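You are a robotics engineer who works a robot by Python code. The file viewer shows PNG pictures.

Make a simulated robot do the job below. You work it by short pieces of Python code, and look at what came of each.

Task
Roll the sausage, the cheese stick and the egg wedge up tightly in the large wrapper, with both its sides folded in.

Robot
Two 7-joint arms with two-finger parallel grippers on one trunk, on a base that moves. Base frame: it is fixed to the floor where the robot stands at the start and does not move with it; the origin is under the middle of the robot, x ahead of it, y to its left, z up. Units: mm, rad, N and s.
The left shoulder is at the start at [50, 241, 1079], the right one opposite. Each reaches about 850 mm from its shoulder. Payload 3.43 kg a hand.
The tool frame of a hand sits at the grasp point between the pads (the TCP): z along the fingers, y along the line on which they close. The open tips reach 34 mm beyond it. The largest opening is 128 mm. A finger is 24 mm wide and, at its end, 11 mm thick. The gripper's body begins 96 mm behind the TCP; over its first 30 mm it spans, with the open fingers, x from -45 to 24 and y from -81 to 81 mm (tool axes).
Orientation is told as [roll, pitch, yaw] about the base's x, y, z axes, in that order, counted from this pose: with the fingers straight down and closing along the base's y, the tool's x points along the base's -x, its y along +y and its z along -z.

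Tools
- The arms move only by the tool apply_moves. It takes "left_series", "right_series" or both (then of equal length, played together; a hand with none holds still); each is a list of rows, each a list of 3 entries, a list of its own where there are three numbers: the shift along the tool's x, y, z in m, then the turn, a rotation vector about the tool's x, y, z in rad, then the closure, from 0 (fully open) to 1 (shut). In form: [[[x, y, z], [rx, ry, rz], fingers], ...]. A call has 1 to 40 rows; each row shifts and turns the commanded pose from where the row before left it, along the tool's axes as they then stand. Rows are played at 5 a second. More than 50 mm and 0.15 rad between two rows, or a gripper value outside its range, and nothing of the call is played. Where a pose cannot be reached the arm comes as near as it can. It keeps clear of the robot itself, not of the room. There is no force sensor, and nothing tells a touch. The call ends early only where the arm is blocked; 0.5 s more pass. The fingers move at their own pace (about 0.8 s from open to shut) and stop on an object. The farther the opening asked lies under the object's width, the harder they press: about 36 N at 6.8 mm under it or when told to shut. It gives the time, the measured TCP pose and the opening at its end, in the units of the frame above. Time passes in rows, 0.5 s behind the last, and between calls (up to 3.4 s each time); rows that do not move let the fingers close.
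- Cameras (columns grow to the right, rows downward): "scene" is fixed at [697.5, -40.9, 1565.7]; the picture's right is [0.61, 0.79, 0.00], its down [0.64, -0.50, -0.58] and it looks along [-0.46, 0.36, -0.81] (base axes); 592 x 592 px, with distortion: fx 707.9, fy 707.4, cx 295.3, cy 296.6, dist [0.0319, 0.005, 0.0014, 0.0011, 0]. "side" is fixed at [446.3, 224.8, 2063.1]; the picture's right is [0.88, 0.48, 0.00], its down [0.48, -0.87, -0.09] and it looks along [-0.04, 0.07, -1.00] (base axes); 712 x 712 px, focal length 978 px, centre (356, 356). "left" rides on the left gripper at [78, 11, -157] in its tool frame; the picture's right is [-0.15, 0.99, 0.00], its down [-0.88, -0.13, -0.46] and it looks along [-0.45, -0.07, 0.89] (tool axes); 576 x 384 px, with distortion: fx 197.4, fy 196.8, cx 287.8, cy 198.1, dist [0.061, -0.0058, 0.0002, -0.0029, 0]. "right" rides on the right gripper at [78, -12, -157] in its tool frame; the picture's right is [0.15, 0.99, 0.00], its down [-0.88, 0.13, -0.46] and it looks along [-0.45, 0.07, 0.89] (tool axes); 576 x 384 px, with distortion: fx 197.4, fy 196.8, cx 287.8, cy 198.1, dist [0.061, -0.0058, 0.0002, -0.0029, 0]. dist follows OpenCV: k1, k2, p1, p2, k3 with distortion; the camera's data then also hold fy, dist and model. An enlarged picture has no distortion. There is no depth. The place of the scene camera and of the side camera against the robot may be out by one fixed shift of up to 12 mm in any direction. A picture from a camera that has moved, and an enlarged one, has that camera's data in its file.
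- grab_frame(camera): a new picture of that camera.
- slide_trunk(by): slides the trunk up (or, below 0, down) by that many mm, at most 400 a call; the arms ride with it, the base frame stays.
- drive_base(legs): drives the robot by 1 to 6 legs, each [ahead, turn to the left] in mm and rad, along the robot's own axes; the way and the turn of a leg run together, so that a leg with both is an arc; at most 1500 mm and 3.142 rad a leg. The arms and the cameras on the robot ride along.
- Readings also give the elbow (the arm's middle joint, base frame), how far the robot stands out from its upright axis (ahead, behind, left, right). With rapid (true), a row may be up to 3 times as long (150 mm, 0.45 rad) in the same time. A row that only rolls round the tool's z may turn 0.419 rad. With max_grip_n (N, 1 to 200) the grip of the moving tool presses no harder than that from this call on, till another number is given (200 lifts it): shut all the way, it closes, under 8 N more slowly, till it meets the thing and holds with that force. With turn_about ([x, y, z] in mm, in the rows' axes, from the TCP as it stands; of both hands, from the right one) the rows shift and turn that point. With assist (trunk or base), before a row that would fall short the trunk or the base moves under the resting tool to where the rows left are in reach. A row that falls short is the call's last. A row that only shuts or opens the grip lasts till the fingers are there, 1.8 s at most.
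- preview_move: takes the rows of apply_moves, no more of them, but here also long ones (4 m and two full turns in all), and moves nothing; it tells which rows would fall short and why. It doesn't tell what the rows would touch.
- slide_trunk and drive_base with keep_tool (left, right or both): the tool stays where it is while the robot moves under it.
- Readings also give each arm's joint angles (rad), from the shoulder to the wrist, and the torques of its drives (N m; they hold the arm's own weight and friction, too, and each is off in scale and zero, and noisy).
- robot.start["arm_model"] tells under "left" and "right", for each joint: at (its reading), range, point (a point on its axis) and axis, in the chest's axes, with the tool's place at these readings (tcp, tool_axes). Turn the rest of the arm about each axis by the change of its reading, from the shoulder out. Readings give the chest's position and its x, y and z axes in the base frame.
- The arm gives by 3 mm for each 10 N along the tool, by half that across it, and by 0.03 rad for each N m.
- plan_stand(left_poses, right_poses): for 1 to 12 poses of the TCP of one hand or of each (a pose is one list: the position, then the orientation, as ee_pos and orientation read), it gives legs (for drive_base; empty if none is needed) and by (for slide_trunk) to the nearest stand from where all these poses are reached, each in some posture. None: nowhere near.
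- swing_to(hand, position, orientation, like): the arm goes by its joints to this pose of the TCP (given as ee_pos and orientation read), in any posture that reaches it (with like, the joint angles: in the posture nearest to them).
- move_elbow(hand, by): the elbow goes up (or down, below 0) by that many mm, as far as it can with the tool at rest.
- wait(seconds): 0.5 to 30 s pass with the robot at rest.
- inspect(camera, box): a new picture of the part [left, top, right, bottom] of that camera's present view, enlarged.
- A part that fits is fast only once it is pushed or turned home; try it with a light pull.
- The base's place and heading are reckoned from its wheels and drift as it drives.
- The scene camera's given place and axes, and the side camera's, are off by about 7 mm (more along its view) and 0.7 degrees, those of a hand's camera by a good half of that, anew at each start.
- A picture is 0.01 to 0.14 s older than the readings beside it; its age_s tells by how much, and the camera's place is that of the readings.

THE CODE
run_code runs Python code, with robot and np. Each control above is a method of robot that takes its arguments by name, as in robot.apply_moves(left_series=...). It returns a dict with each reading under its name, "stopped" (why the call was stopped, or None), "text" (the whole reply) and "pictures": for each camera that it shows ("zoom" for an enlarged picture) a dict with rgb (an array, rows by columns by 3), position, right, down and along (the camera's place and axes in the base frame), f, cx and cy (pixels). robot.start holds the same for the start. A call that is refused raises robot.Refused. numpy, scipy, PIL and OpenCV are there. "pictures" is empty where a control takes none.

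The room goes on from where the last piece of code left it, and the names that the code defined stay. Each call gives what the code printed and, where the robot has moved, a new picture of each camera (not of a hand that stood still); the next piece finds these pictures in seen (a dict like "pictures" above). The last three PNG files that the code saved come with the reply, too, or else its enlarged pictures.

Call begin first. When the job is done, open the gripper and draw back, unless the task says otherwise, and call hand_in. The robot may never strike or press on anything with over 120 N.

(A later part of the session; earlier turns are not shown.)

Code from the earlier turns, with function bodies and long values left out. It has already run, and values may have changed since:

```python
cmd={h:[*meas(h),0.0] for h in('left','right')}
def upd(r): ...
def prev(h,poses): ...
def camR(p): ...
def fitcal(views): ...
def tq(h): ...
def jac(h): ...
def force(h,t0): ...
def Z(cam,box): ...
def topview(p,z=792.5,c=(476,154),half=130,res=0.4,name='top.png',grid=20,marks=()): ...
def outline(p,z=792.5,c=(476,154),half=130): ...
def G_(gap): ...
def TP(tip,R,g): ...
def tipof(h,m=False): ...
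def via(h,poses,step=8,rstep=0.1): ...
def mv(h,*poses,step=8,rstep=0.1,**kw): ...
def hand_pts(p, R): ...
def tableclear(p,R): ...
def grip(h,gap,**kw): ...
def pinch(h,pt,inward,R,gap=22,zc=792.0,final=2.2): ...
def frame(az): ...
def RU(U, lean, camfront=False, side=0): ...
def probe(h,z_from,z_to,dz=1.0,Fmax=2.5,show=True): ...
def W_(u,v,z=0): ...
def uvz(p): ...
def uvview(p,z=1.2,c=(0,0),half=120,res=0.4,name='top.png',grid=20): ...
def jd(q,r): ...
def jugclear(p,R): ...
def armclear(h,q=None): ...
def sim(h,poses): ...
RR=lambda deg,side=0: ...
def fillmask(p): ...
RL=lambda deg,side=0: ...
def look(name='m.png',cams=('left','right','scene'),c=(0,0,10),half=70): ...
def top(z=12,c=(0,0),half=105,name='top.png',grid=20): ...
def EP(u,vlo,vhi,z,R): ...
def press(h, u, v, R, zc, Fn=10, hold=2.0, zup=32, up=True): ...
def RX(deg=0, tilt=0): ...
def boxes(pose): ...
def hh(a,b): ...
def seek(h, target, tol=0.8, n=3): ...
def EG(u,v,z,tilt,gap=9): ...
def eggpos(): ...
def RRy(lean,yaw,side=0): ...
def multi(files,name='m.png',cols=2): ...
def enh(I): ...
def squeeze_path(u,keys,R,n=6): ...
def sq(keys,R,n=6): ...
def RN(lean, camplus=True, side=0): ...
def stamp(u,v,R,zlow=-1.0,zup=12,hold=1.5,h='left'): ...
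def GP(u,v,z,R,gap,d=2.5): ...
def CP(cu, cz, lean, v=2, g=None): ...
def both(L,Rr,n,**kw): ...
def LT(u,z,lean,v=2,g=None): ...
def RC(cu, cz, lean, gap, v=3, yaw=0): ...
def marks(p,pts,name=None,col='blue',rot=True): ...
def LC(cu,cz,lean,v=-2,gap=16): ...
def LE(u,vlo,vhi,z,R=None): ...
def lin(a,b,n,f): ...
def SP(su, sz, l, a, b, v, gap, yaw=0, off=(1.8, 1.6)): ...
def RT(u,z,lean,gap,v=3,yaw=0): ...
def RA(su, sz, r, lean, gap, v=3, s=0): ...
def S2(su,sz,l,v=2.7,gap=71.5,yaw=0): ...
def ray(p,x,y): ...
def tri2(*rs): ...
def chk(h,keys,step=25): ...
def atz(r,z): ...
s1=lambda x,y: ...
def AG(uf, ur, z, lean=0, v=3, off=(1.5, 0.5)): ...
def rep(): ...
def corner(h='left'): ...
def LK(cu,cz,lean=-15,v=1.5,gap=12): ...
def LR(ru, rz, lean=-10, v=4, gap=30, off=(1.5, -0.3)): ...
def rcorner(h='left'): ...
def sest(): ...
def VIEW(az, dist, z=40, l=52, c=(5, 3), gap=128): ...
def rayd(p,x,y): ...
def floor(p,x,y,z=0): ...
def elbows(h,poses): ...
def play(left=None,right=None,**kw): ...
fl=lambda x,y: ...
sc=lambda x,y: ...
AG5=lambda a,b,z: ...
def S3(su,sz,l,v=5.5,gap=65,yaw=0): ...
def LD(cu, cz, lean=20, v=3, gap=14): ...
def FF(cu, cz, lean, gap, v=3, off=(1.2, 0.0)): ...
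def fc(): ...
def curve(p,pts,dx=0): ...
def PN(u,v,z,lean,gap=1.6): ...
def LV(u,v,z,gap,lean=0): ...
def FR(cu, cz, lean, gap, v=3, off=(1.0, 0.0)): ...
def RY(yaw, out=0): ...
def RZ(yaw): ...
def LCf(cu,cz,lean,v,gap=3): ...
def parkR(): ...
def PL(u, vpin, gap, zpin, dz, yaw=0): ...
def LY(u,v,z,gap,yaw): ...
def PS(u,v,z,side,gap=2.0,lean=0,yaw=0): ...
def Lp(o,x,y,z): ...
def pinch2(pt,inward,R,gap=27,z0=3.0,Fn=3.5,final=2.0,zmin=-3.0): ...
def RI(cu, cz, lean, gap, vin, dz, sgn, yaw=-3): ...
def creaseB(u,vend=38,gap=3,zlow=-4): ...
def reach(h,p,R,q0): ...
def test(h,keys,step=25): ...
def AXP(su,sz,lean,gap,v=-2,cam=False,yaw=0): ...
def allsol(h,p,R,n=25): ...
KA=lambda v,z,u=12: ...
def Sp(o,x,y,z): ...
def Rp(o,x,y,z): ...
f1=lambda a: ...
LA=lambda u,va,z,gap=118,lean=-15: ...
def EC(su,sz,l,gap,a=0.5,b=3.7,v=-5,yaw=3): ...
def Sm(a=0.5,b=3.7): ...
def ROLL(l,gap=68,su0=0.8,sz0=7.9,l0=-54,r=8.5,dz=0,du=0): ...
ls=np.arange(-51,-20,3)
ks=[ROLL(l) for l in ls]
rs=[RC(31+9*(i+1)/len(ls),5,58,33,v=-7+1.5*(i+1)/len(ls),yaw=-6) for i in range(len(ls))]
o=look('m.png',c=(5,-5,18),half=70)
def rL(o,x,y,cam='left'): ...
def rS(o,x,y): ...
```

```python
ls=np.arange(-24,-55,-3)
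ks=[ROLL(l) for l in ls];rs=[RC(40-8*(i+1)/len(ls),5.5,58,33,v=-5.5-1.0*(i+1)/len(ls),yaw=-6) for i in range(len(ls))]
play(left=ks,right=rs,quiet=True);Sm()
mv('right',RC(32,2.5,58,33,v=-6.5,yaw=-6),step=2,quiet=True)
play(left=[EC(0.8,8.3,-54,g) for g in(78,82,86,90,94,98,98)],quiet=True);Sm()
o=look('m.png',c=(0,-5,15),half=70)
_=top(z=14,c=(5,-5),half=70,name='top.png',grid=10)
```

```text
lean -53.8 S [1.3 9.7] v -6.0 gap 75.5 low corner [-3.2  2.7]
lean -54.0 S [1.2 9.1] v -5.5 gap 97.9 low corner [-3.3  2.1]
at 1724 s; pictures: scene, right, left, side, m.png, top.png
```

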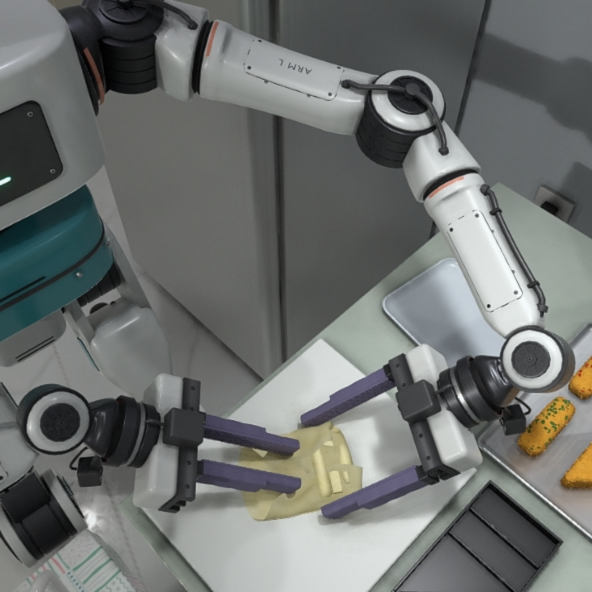

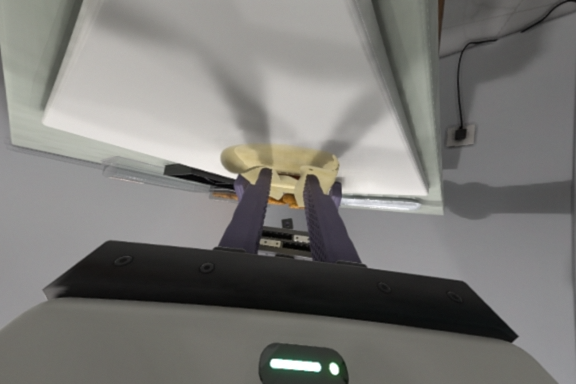

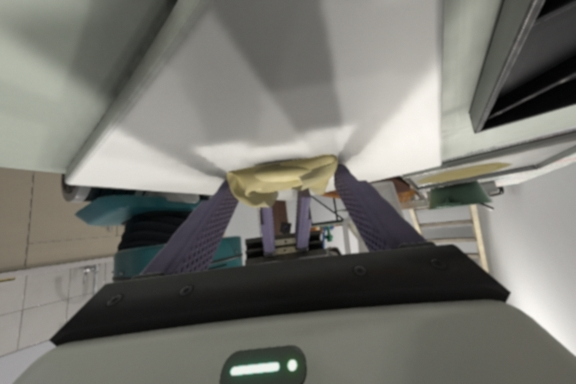

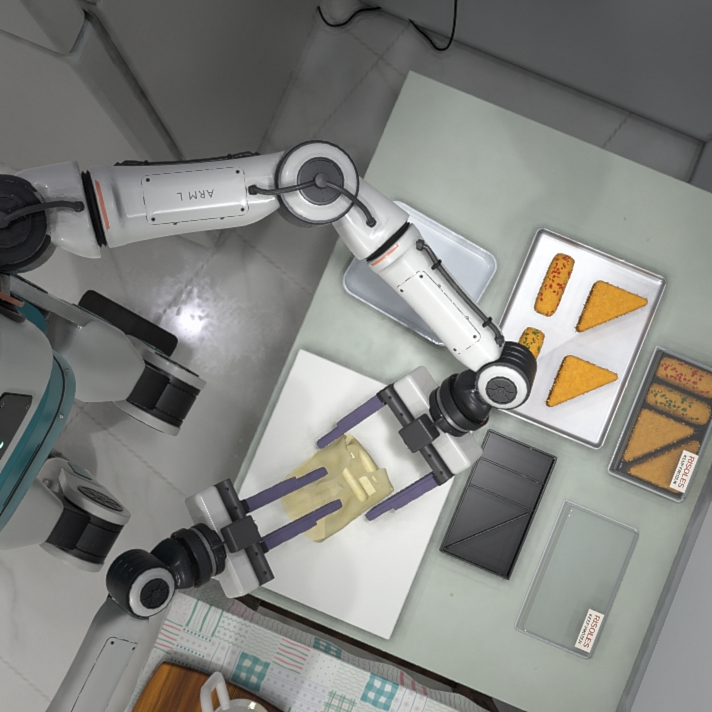

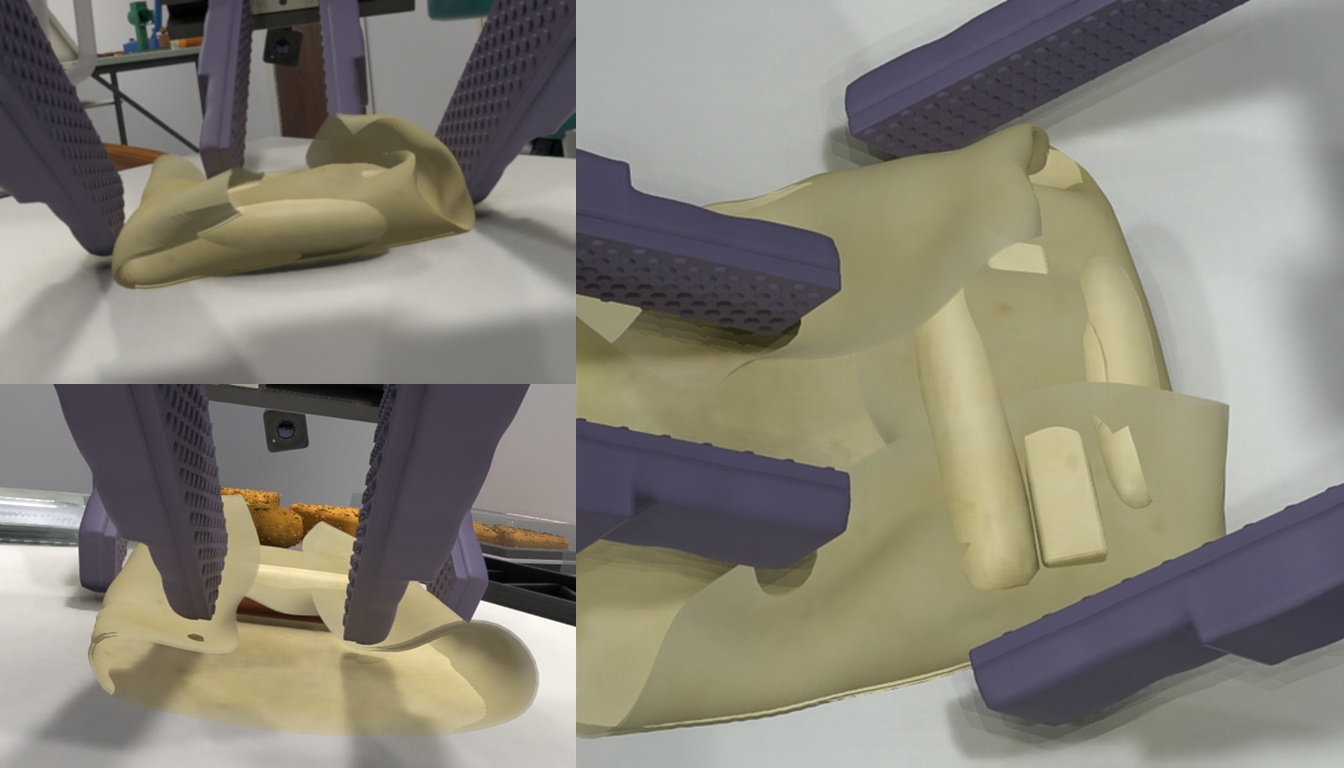

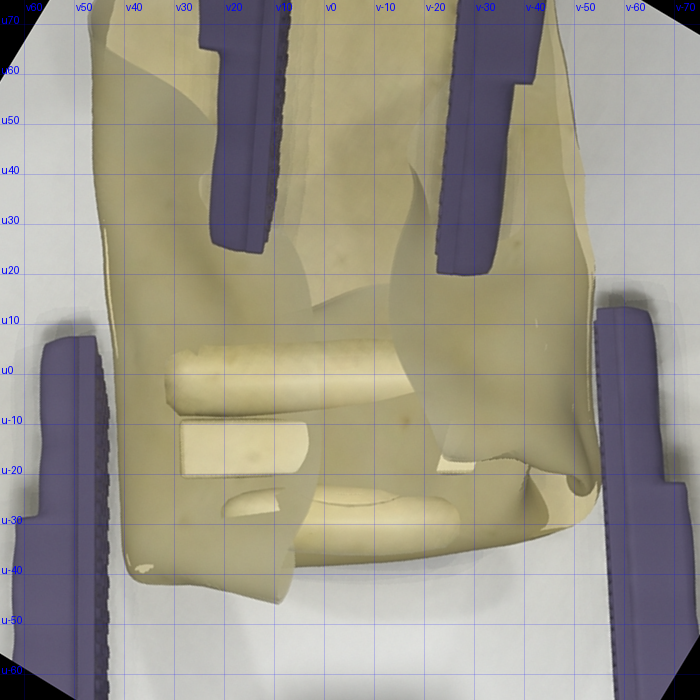

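```python
A2,B2=-9.7,-3.5
def E2(su,sz,l,gap,v=-5,yaw=2): return SP(su,sz,l,A2,B2,v,gap,yaw,off=(0.0,-1.2))
mv('left',EC(0.8,9.3,-54,106),step=2,quiet=True)
mv('left',E2(0,10.5,-54,106),E2(0,9.0,-54,106),step=2.5,quiet=True);Sm(A2,B2)
```

```text
lean -54.0 S [-0.7 10.7] v -4.1 gap 106.1 low corner [-17.6   3.8]
at 1727 s; pictures: scene, left, side
```

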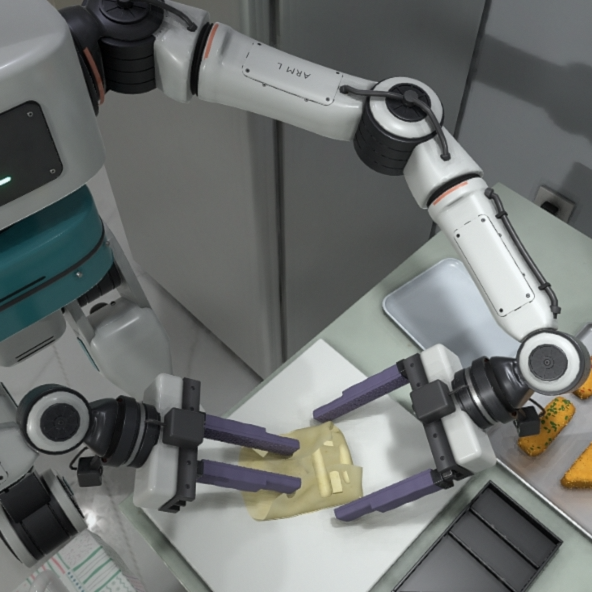

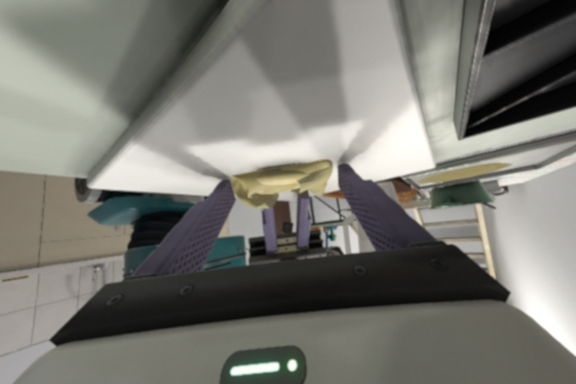

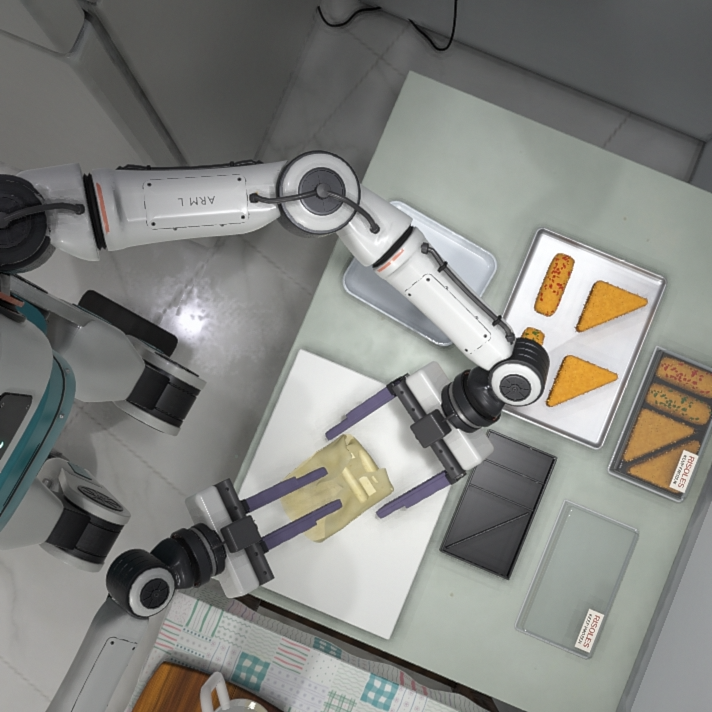

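```python
mv('left',E2(0.7,7.2,-54,106,v=-5.7),step=1.5,quiet=True);Sm(A2,B2)
play(left=[E2(0.7,7.2,-54,g,v=-5.7) for g in(101,96,92,88,84,80,76,72,68,64,64,64,64)],quiet=True);upd(robot.wait(seconds=1));Sm(A2,B2)
o=look('m.png',c=(0,-5,15),half=70)
```

```text
lean -53.9 S [-0.4  7.6] v -5.6 gap 106.1 low corner [-17.4   0.8]
lean -53.9 S [-0.3  7.6] v -4.9 gap 73.1 low corner [-17.2   0.8]
at 1733 s; pictures: scene, left, side, m.png
```

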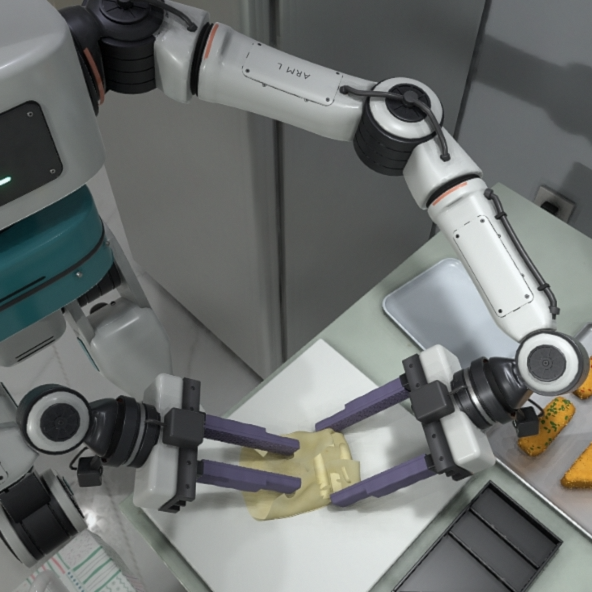

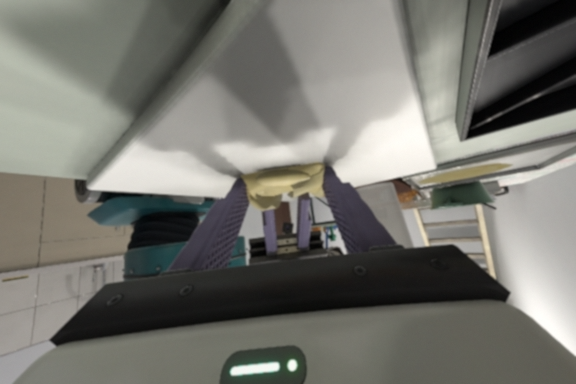

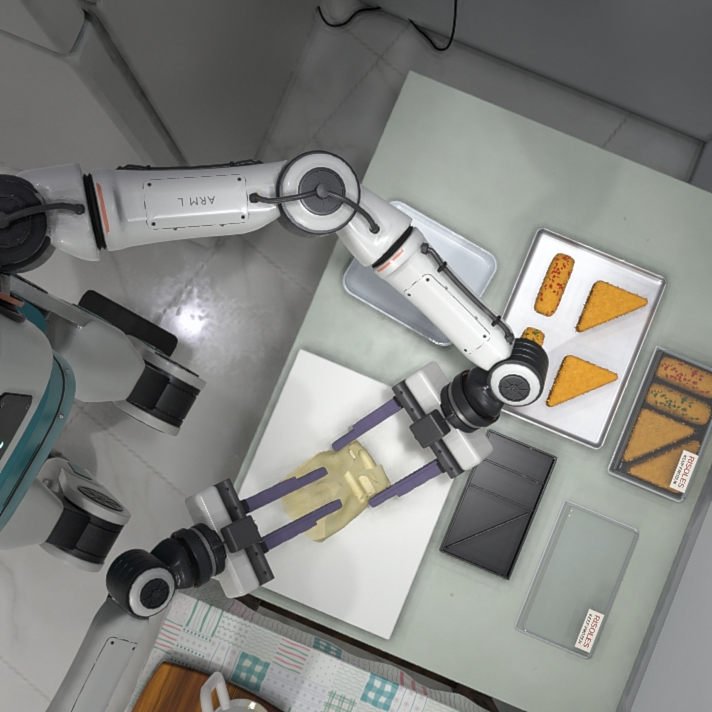

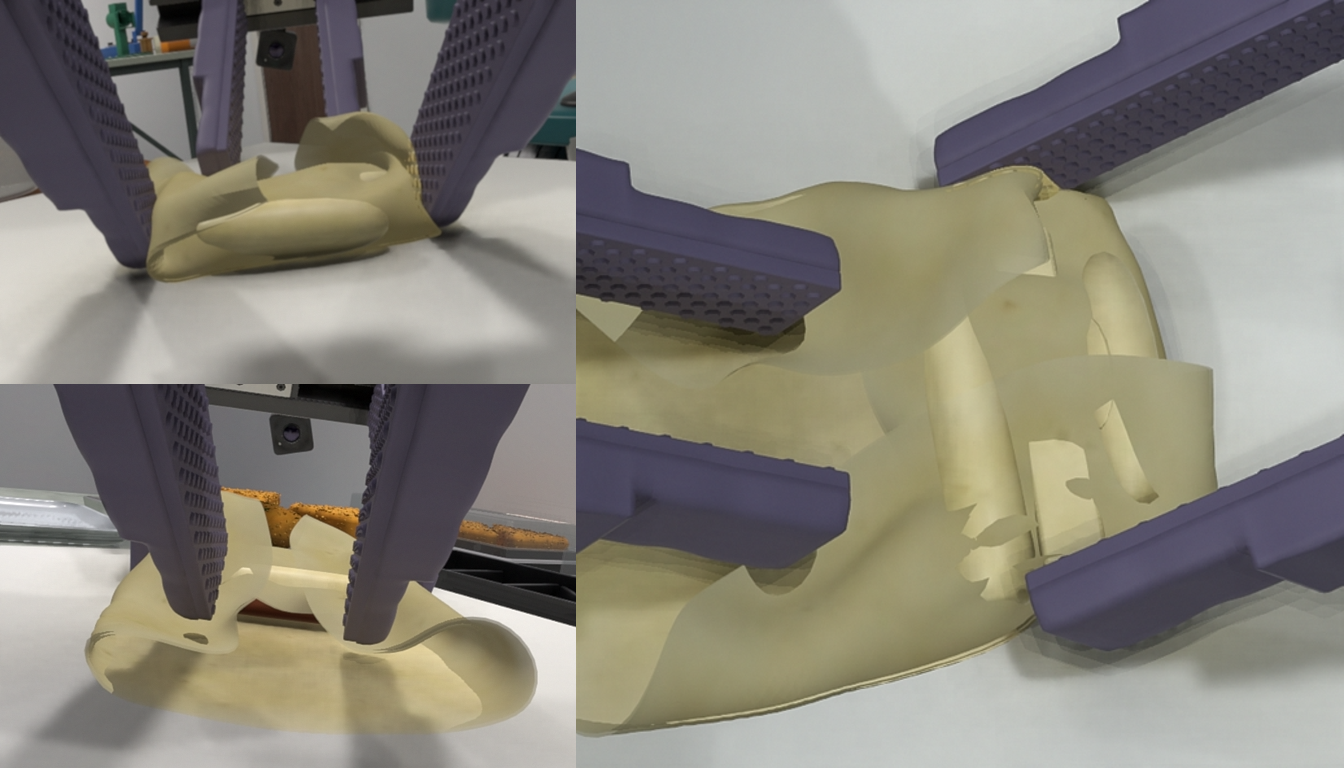

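```python
A2,B2=-8.9,-5.1
def ROLL2(l,gap=64,su0=1.0,sz0=8.9,l0=-54,r=8.0,dz=0,du=0):
    th=np.radians(l-l0);z=np.interp(l,[-54,-30,0,30,61,66],[0,0.8,1.5,3,4.5,5])
    return E2(su0+r*th+du,sz0+z+dz,l,gap,v=-5.7+0.035*r*th)
print(np.round(ROLL2(-54)[0]-cmd['left'][0],1))
mv('right',RC(32,4.5,58,33,v=-6.5,yaw=-6),step=2,quiet=True)
ls=np.arange(-51,-20,3)
ks=[ROLL2(l) for l in ls];rs=[RC(32+5*(i+1)/len(ls),5,58,33,v=-6.5+1*(i+1)/len(ls),yaw=-6) for i in range(len(ls))]
print(min(hh(k,r) for k,r in zip(ks,rs)))
play(left=ks,right=rs,quiet=True);Sm(A2,B2)
o=look('m.png',c=(5,-5,18),half=70)
```

```text
[-0.  -0.  -0.1]
13.737484432569536
lean -20.7 S [ 4.9 12.2] v -5.3 gap 72.6 low corner [-14.2  14.5]
at 1736 s; pictures: scene, right, left, side, m.png
```

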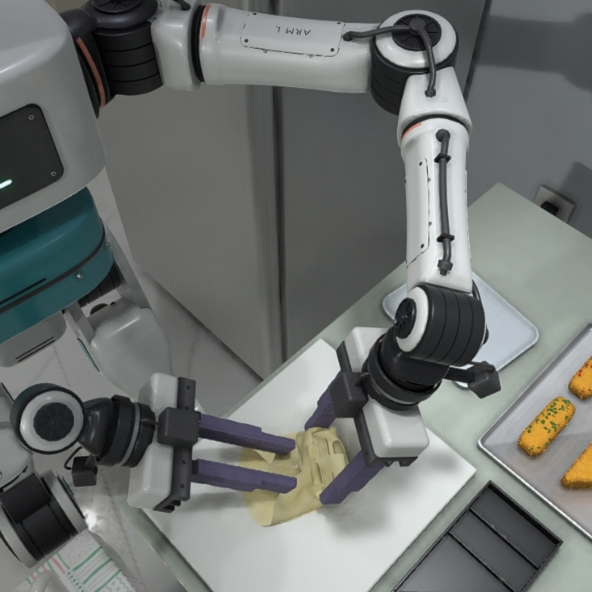

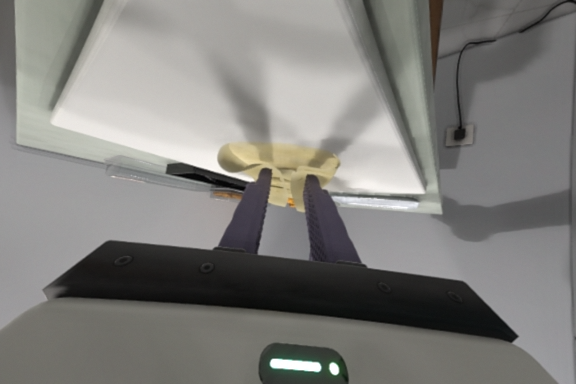

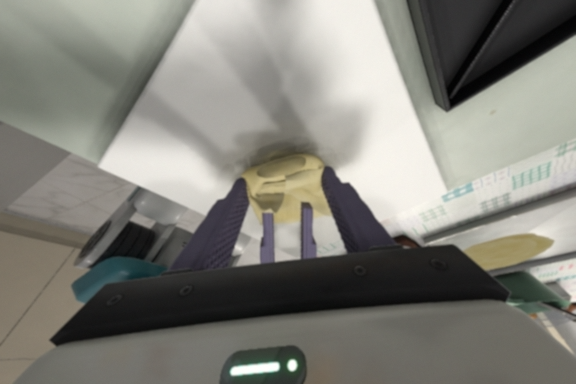

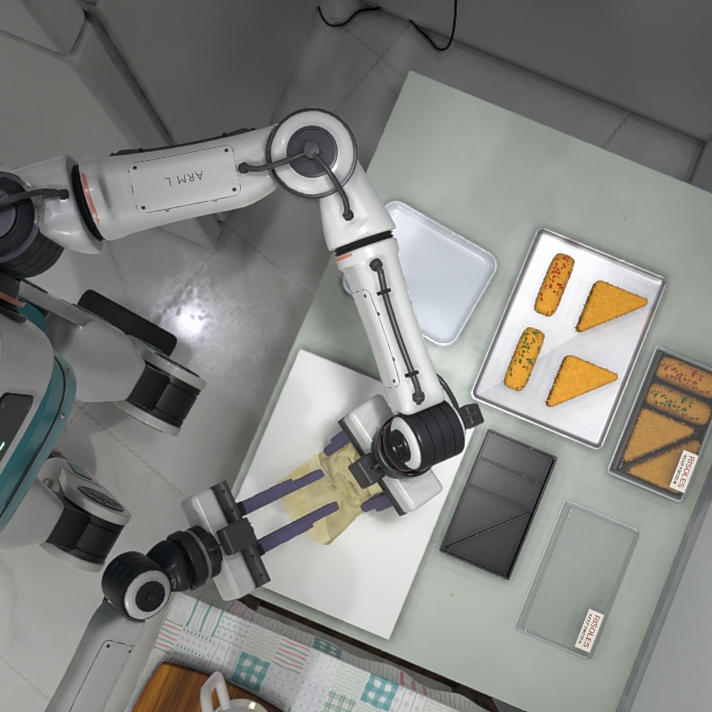

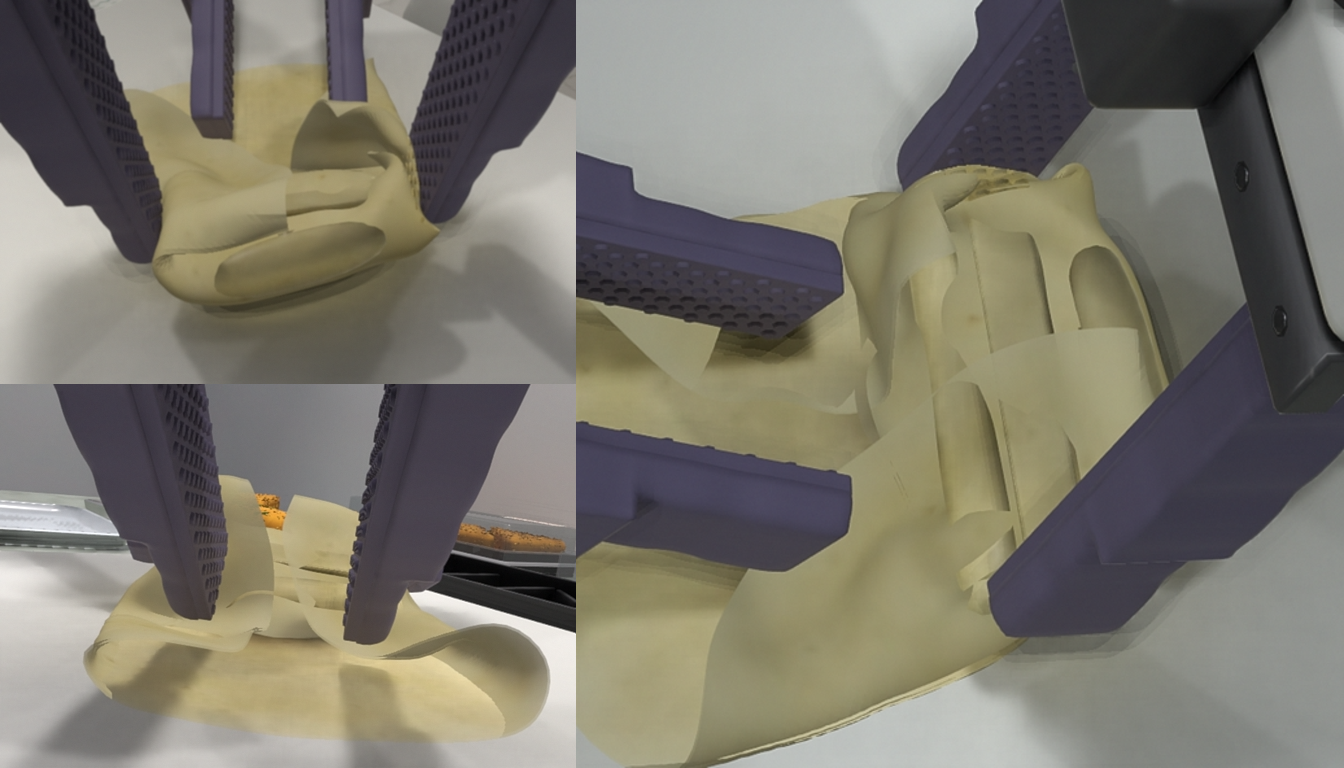

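```python
print('egg A tip',tri2(rL(o,383,236),rS(o,1098,248)))
print('B rim corner',tri2(rL(o,288,168),rS(o,990,355)),tri2(rL(o,286,215),rS(o,1137,330)))
print('A rim',tri2(rL(o,366,101),rS(o,955,252)))
ls=np.arange(-18,-8,3)
ks=[ROLL2(l) for l in ls];rs=[RC(37+7*(i+1)/len(ls),5,58,33,v=-5.5,yaw=-6) for i in range(len(ls))]
print([round(hh(k,r)) for k,r in zip(ks,rs)])
play(left=ks,right=rs,quiet=True);Sm(A2,B2)
o=look('m.png',c=(5,-5,18),half=70)
```

```text
egg A tip (array([-23.1, -27.4,  24.1]), [1.2, 1.2])
B rim corner (array([ 0.5, -5.6, 31. ]), [0.1, 0.1]) (array([-25.4,  -2.9,  39.8]), [0.1, 0.1])
A rim (array([  5.4, -24.5,  46.2]), [4.7, 4.7])
[14, 15, 16, 16]
lean -8.7 S [ 6.3 11.4] v -5.9 gap 72.6 low corner [-12.   17.6]
at 1737 s; pictures: scene, right, left, side, m.png
```

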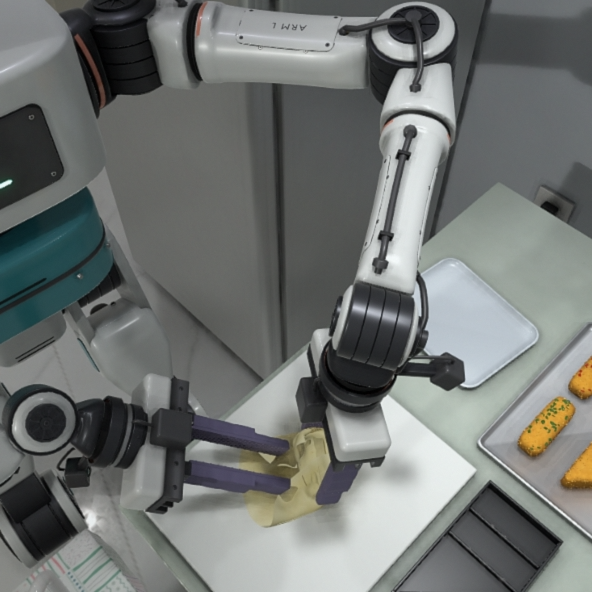

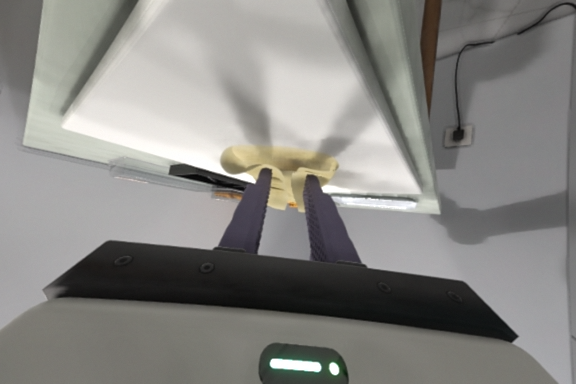

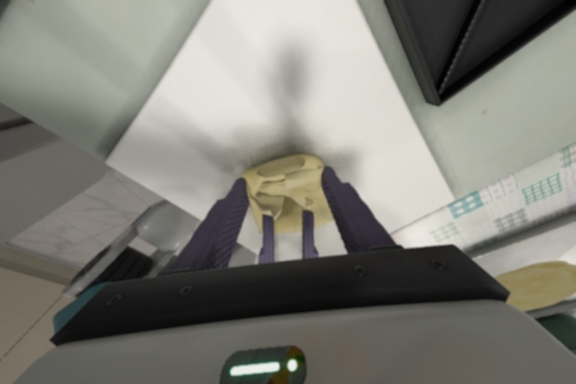

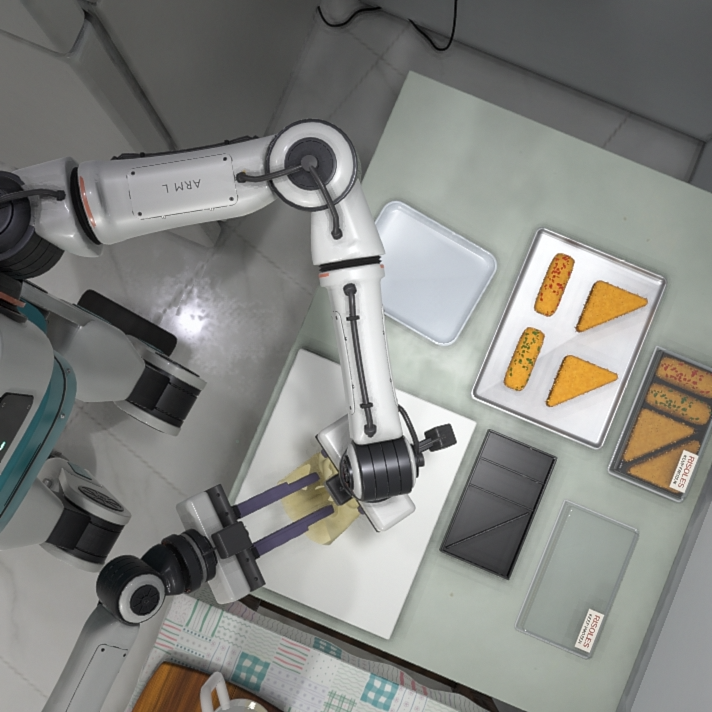

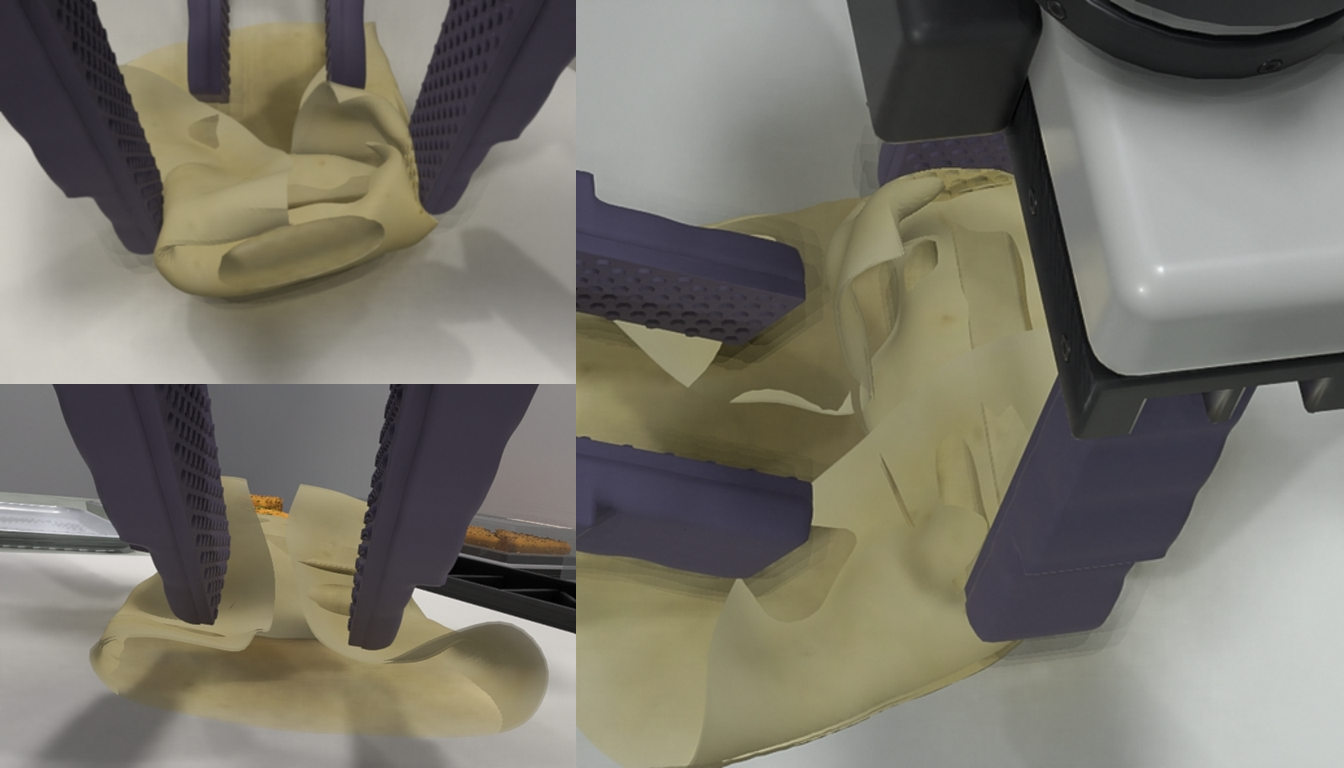

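```python
mv('right',RC(50,14,58,33,v=-5.5,yaw=-6),RC(80,32,56,33,v=-3,yaw=-6),step=4,quiet=True)
o=look('m.png',c=(20,-5,18),half=75)
```

```text
at 1740 s; pictures: scene, right, side, m.png
```

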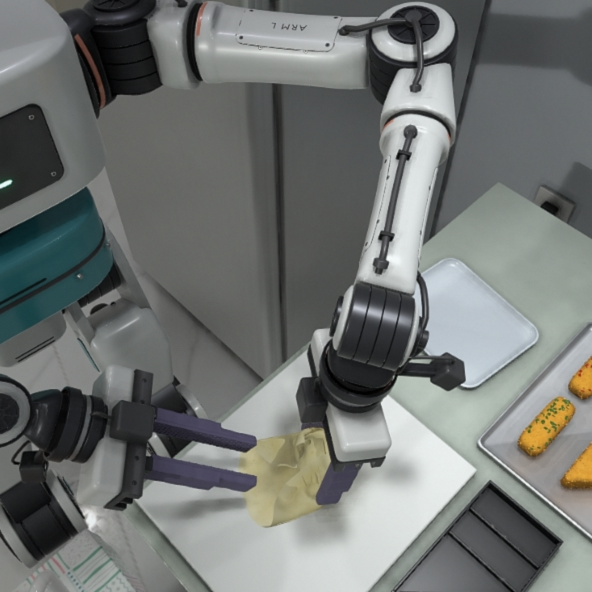

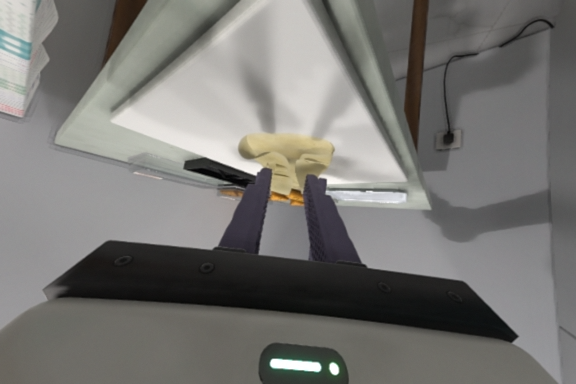

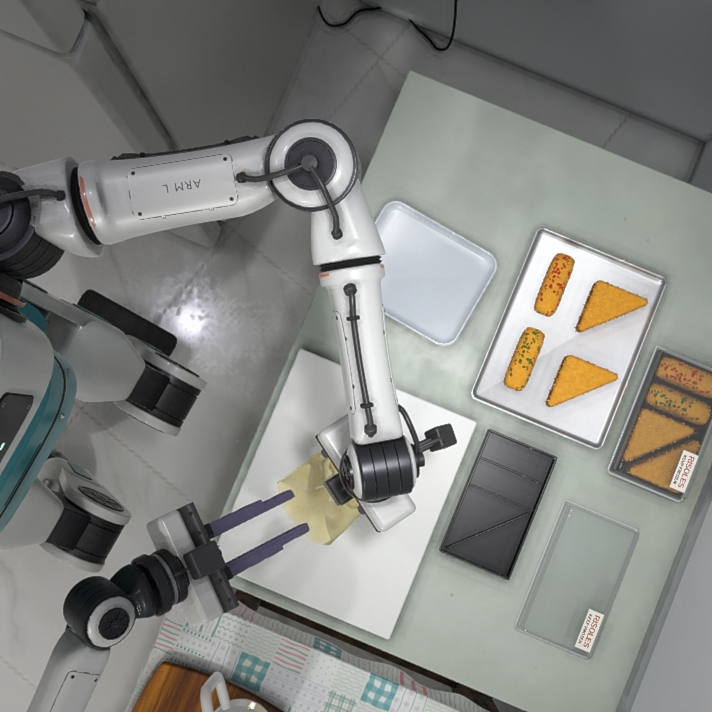

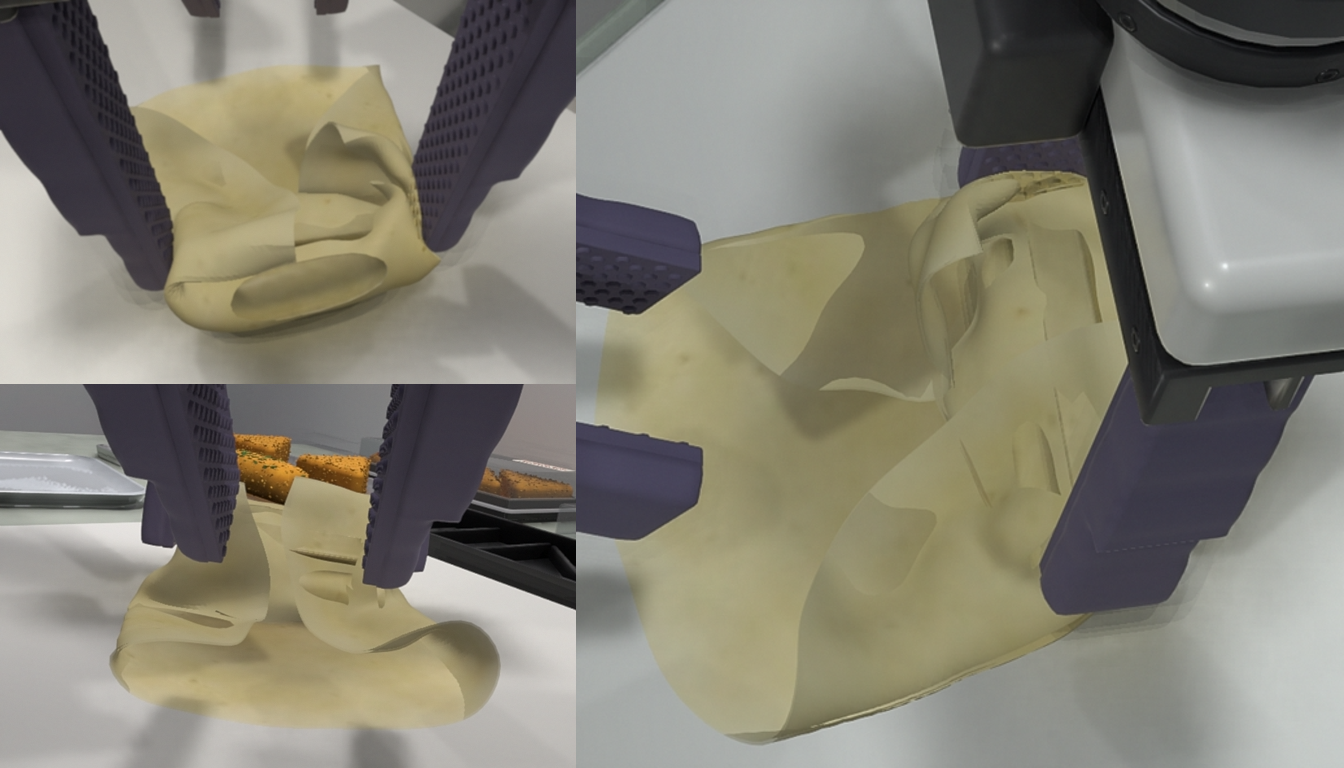

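```python
parkR()
ls=np.arange(-6,28,3)
ks=[ROLL2(l) for l in ls]
print(min(hh(k,tuple(cmd['right'])) for k in ks),sim('left',ks))
play(left=ks,quiet=True);Sm(A2,B2)
o=look('m.png',cams=('left','scene'),c=(20,-5,22),half=70)
```

```text
(84, 60, 30, 76)
210.77412285274315 (128, array([ 1.84,  0.36, -1.96,  1.83,  1.46, -1.61, -0.62]), 0.0, array([ 338.,  333., 1150.]))
lean 27.2 S [11.1 13.7] v -5.4 gap 72.5 low corner [21.3 18.5]
at 1751 s; pictures: scene, right, left, side, m.png
```

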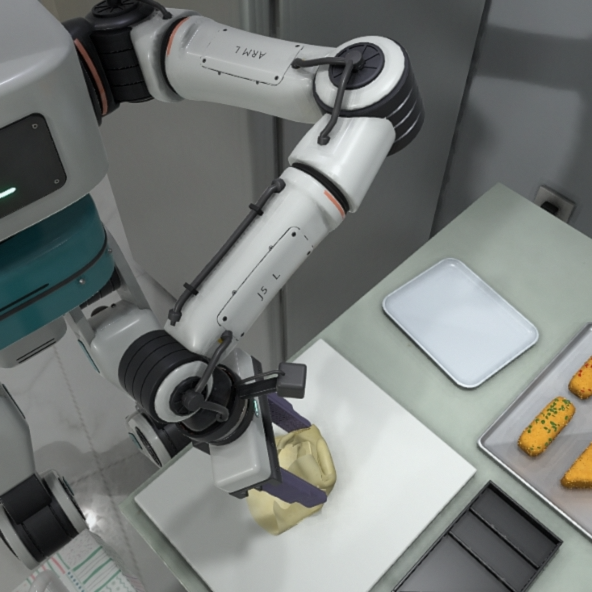

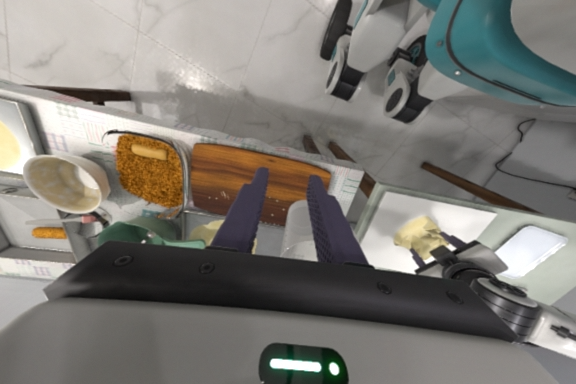

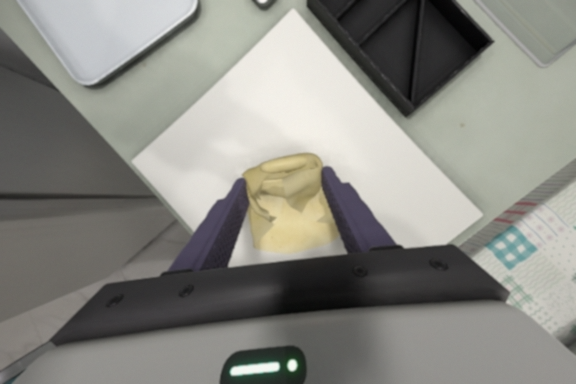

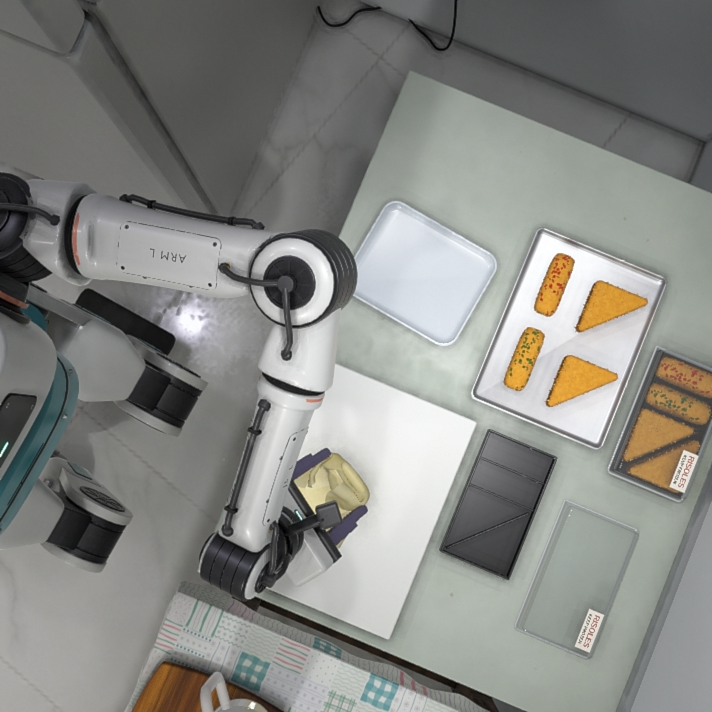

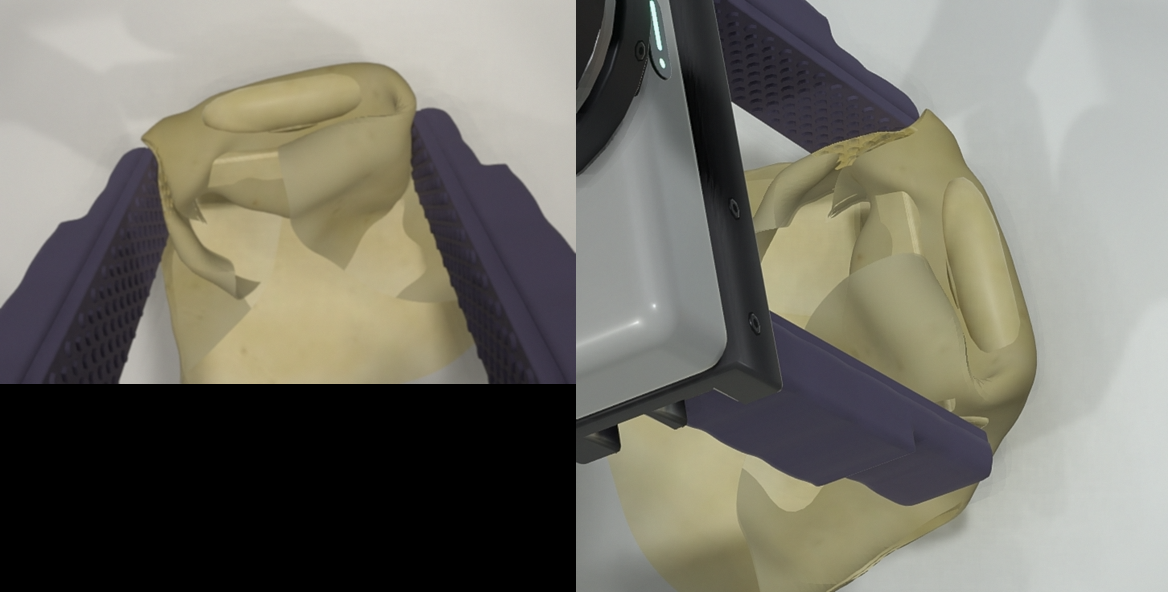

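```python
ls=list(np.arange(30,61,3))+[62]
ks=[ROLL2(l) for l in ls]
print(min(hh(k,tuple(cmd['right'])) for k in ks),sim('left',ks),min(tableclear(*k[:2]) for k in ks),min(jugclear(*k[:2]) for k in ks))
print(prev('left',ks)[:400])
play(left=ks,quiet=True);Sm(A2,B2)
o=look('m.png',cams=('left','scene'),c=(25,-5,22),half=70)
_=top(z=25,c=(25,-5),half=80,name='top.png',grid=20)
```

```text
161.38174582937225 (41, array([ 1.74, -0.13, -2.2 ,  1.64,  1.35, -1.94, -0.33]), 0.0, array([ 352.,  185., 1120.])) 8.168334429136166 34.03560315486284
every row is in reach
lean 62.4 S [18.5 14.9] v -4.9 gap 72.5 low corner [29.6 12.9]
at 1756 s; pictures: scene, left, side, m.png, top.png
```

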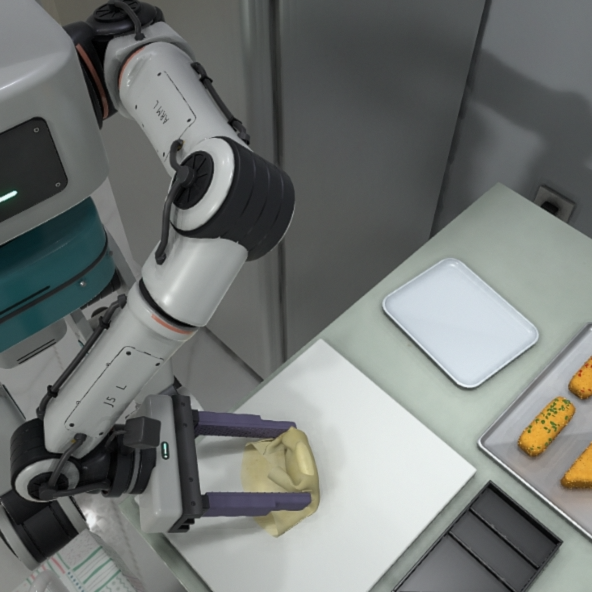

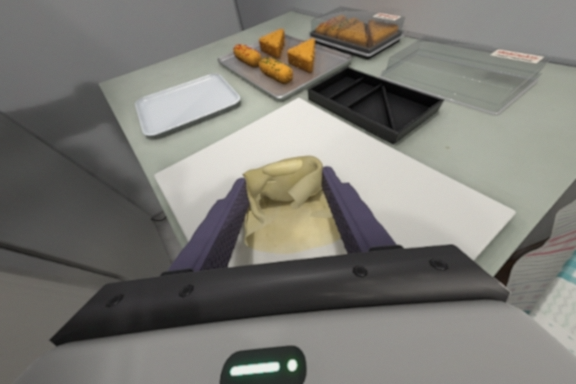

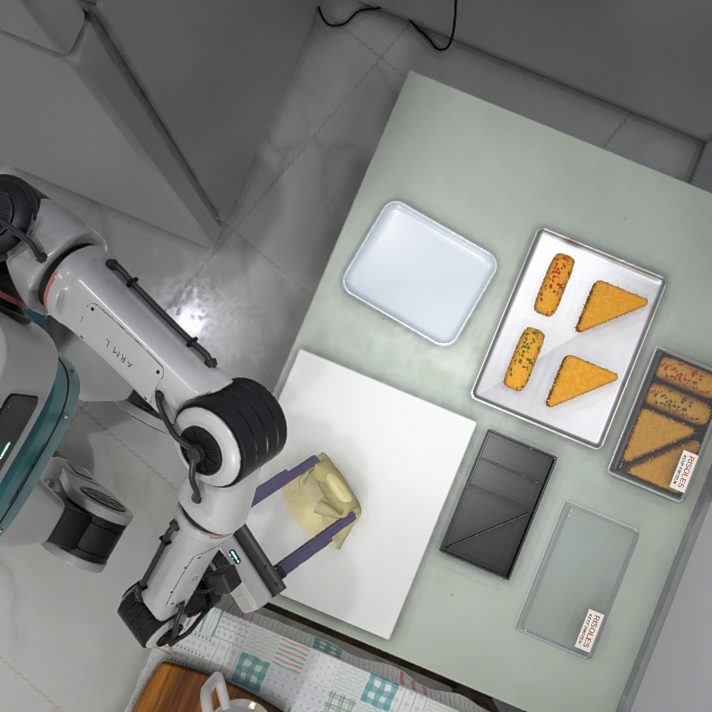

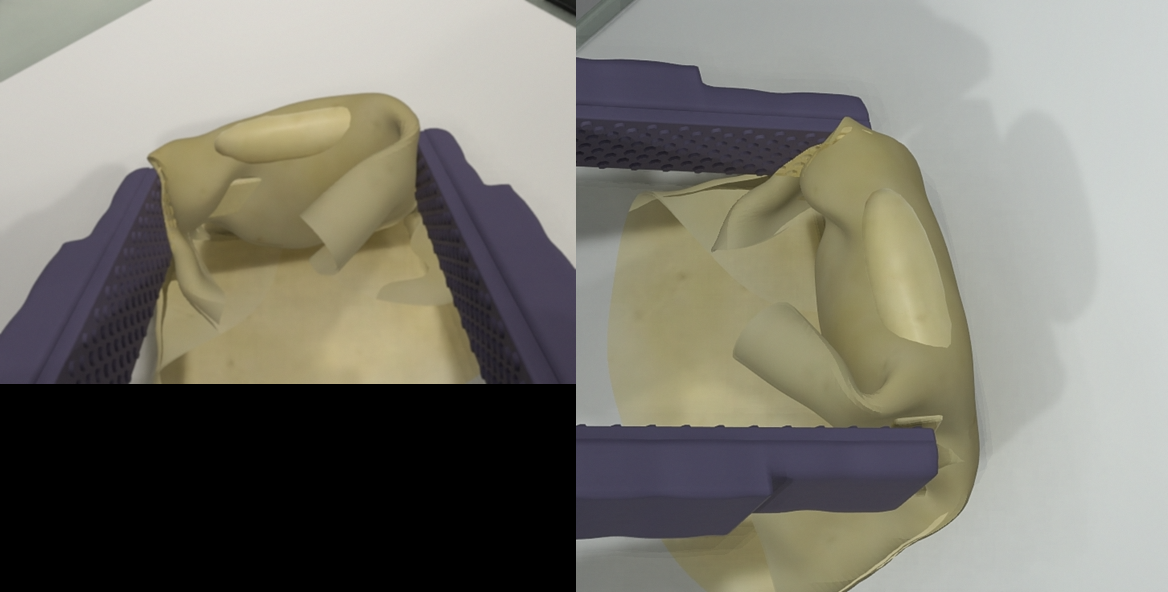

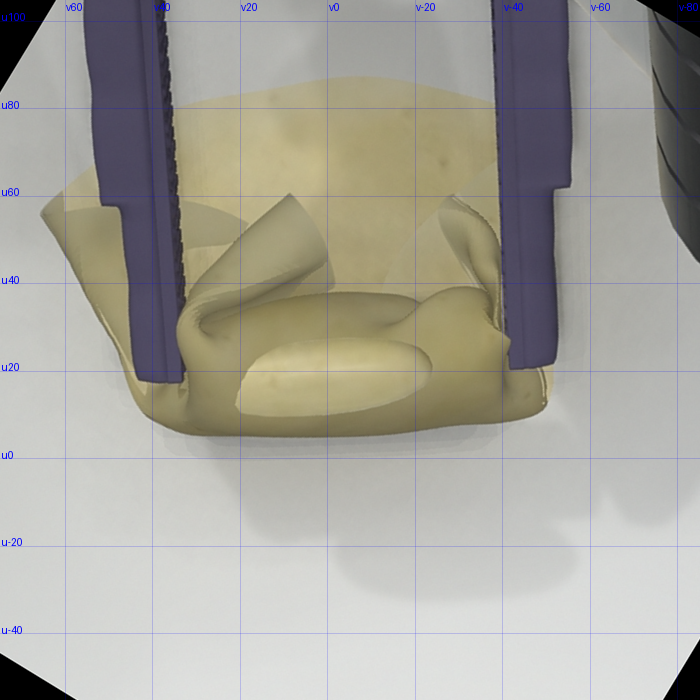

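```python
o=look('m.png',cams=('left','right','scene'),c=(25,-5,18),half=55)
for cam in('left','right'): print(cam,uvz(o[cam]['position']).round(0))
```

```text
left [154.  14. 180.]
right [539.  42. 457.]
at 1756 s; pictures: m.png
```

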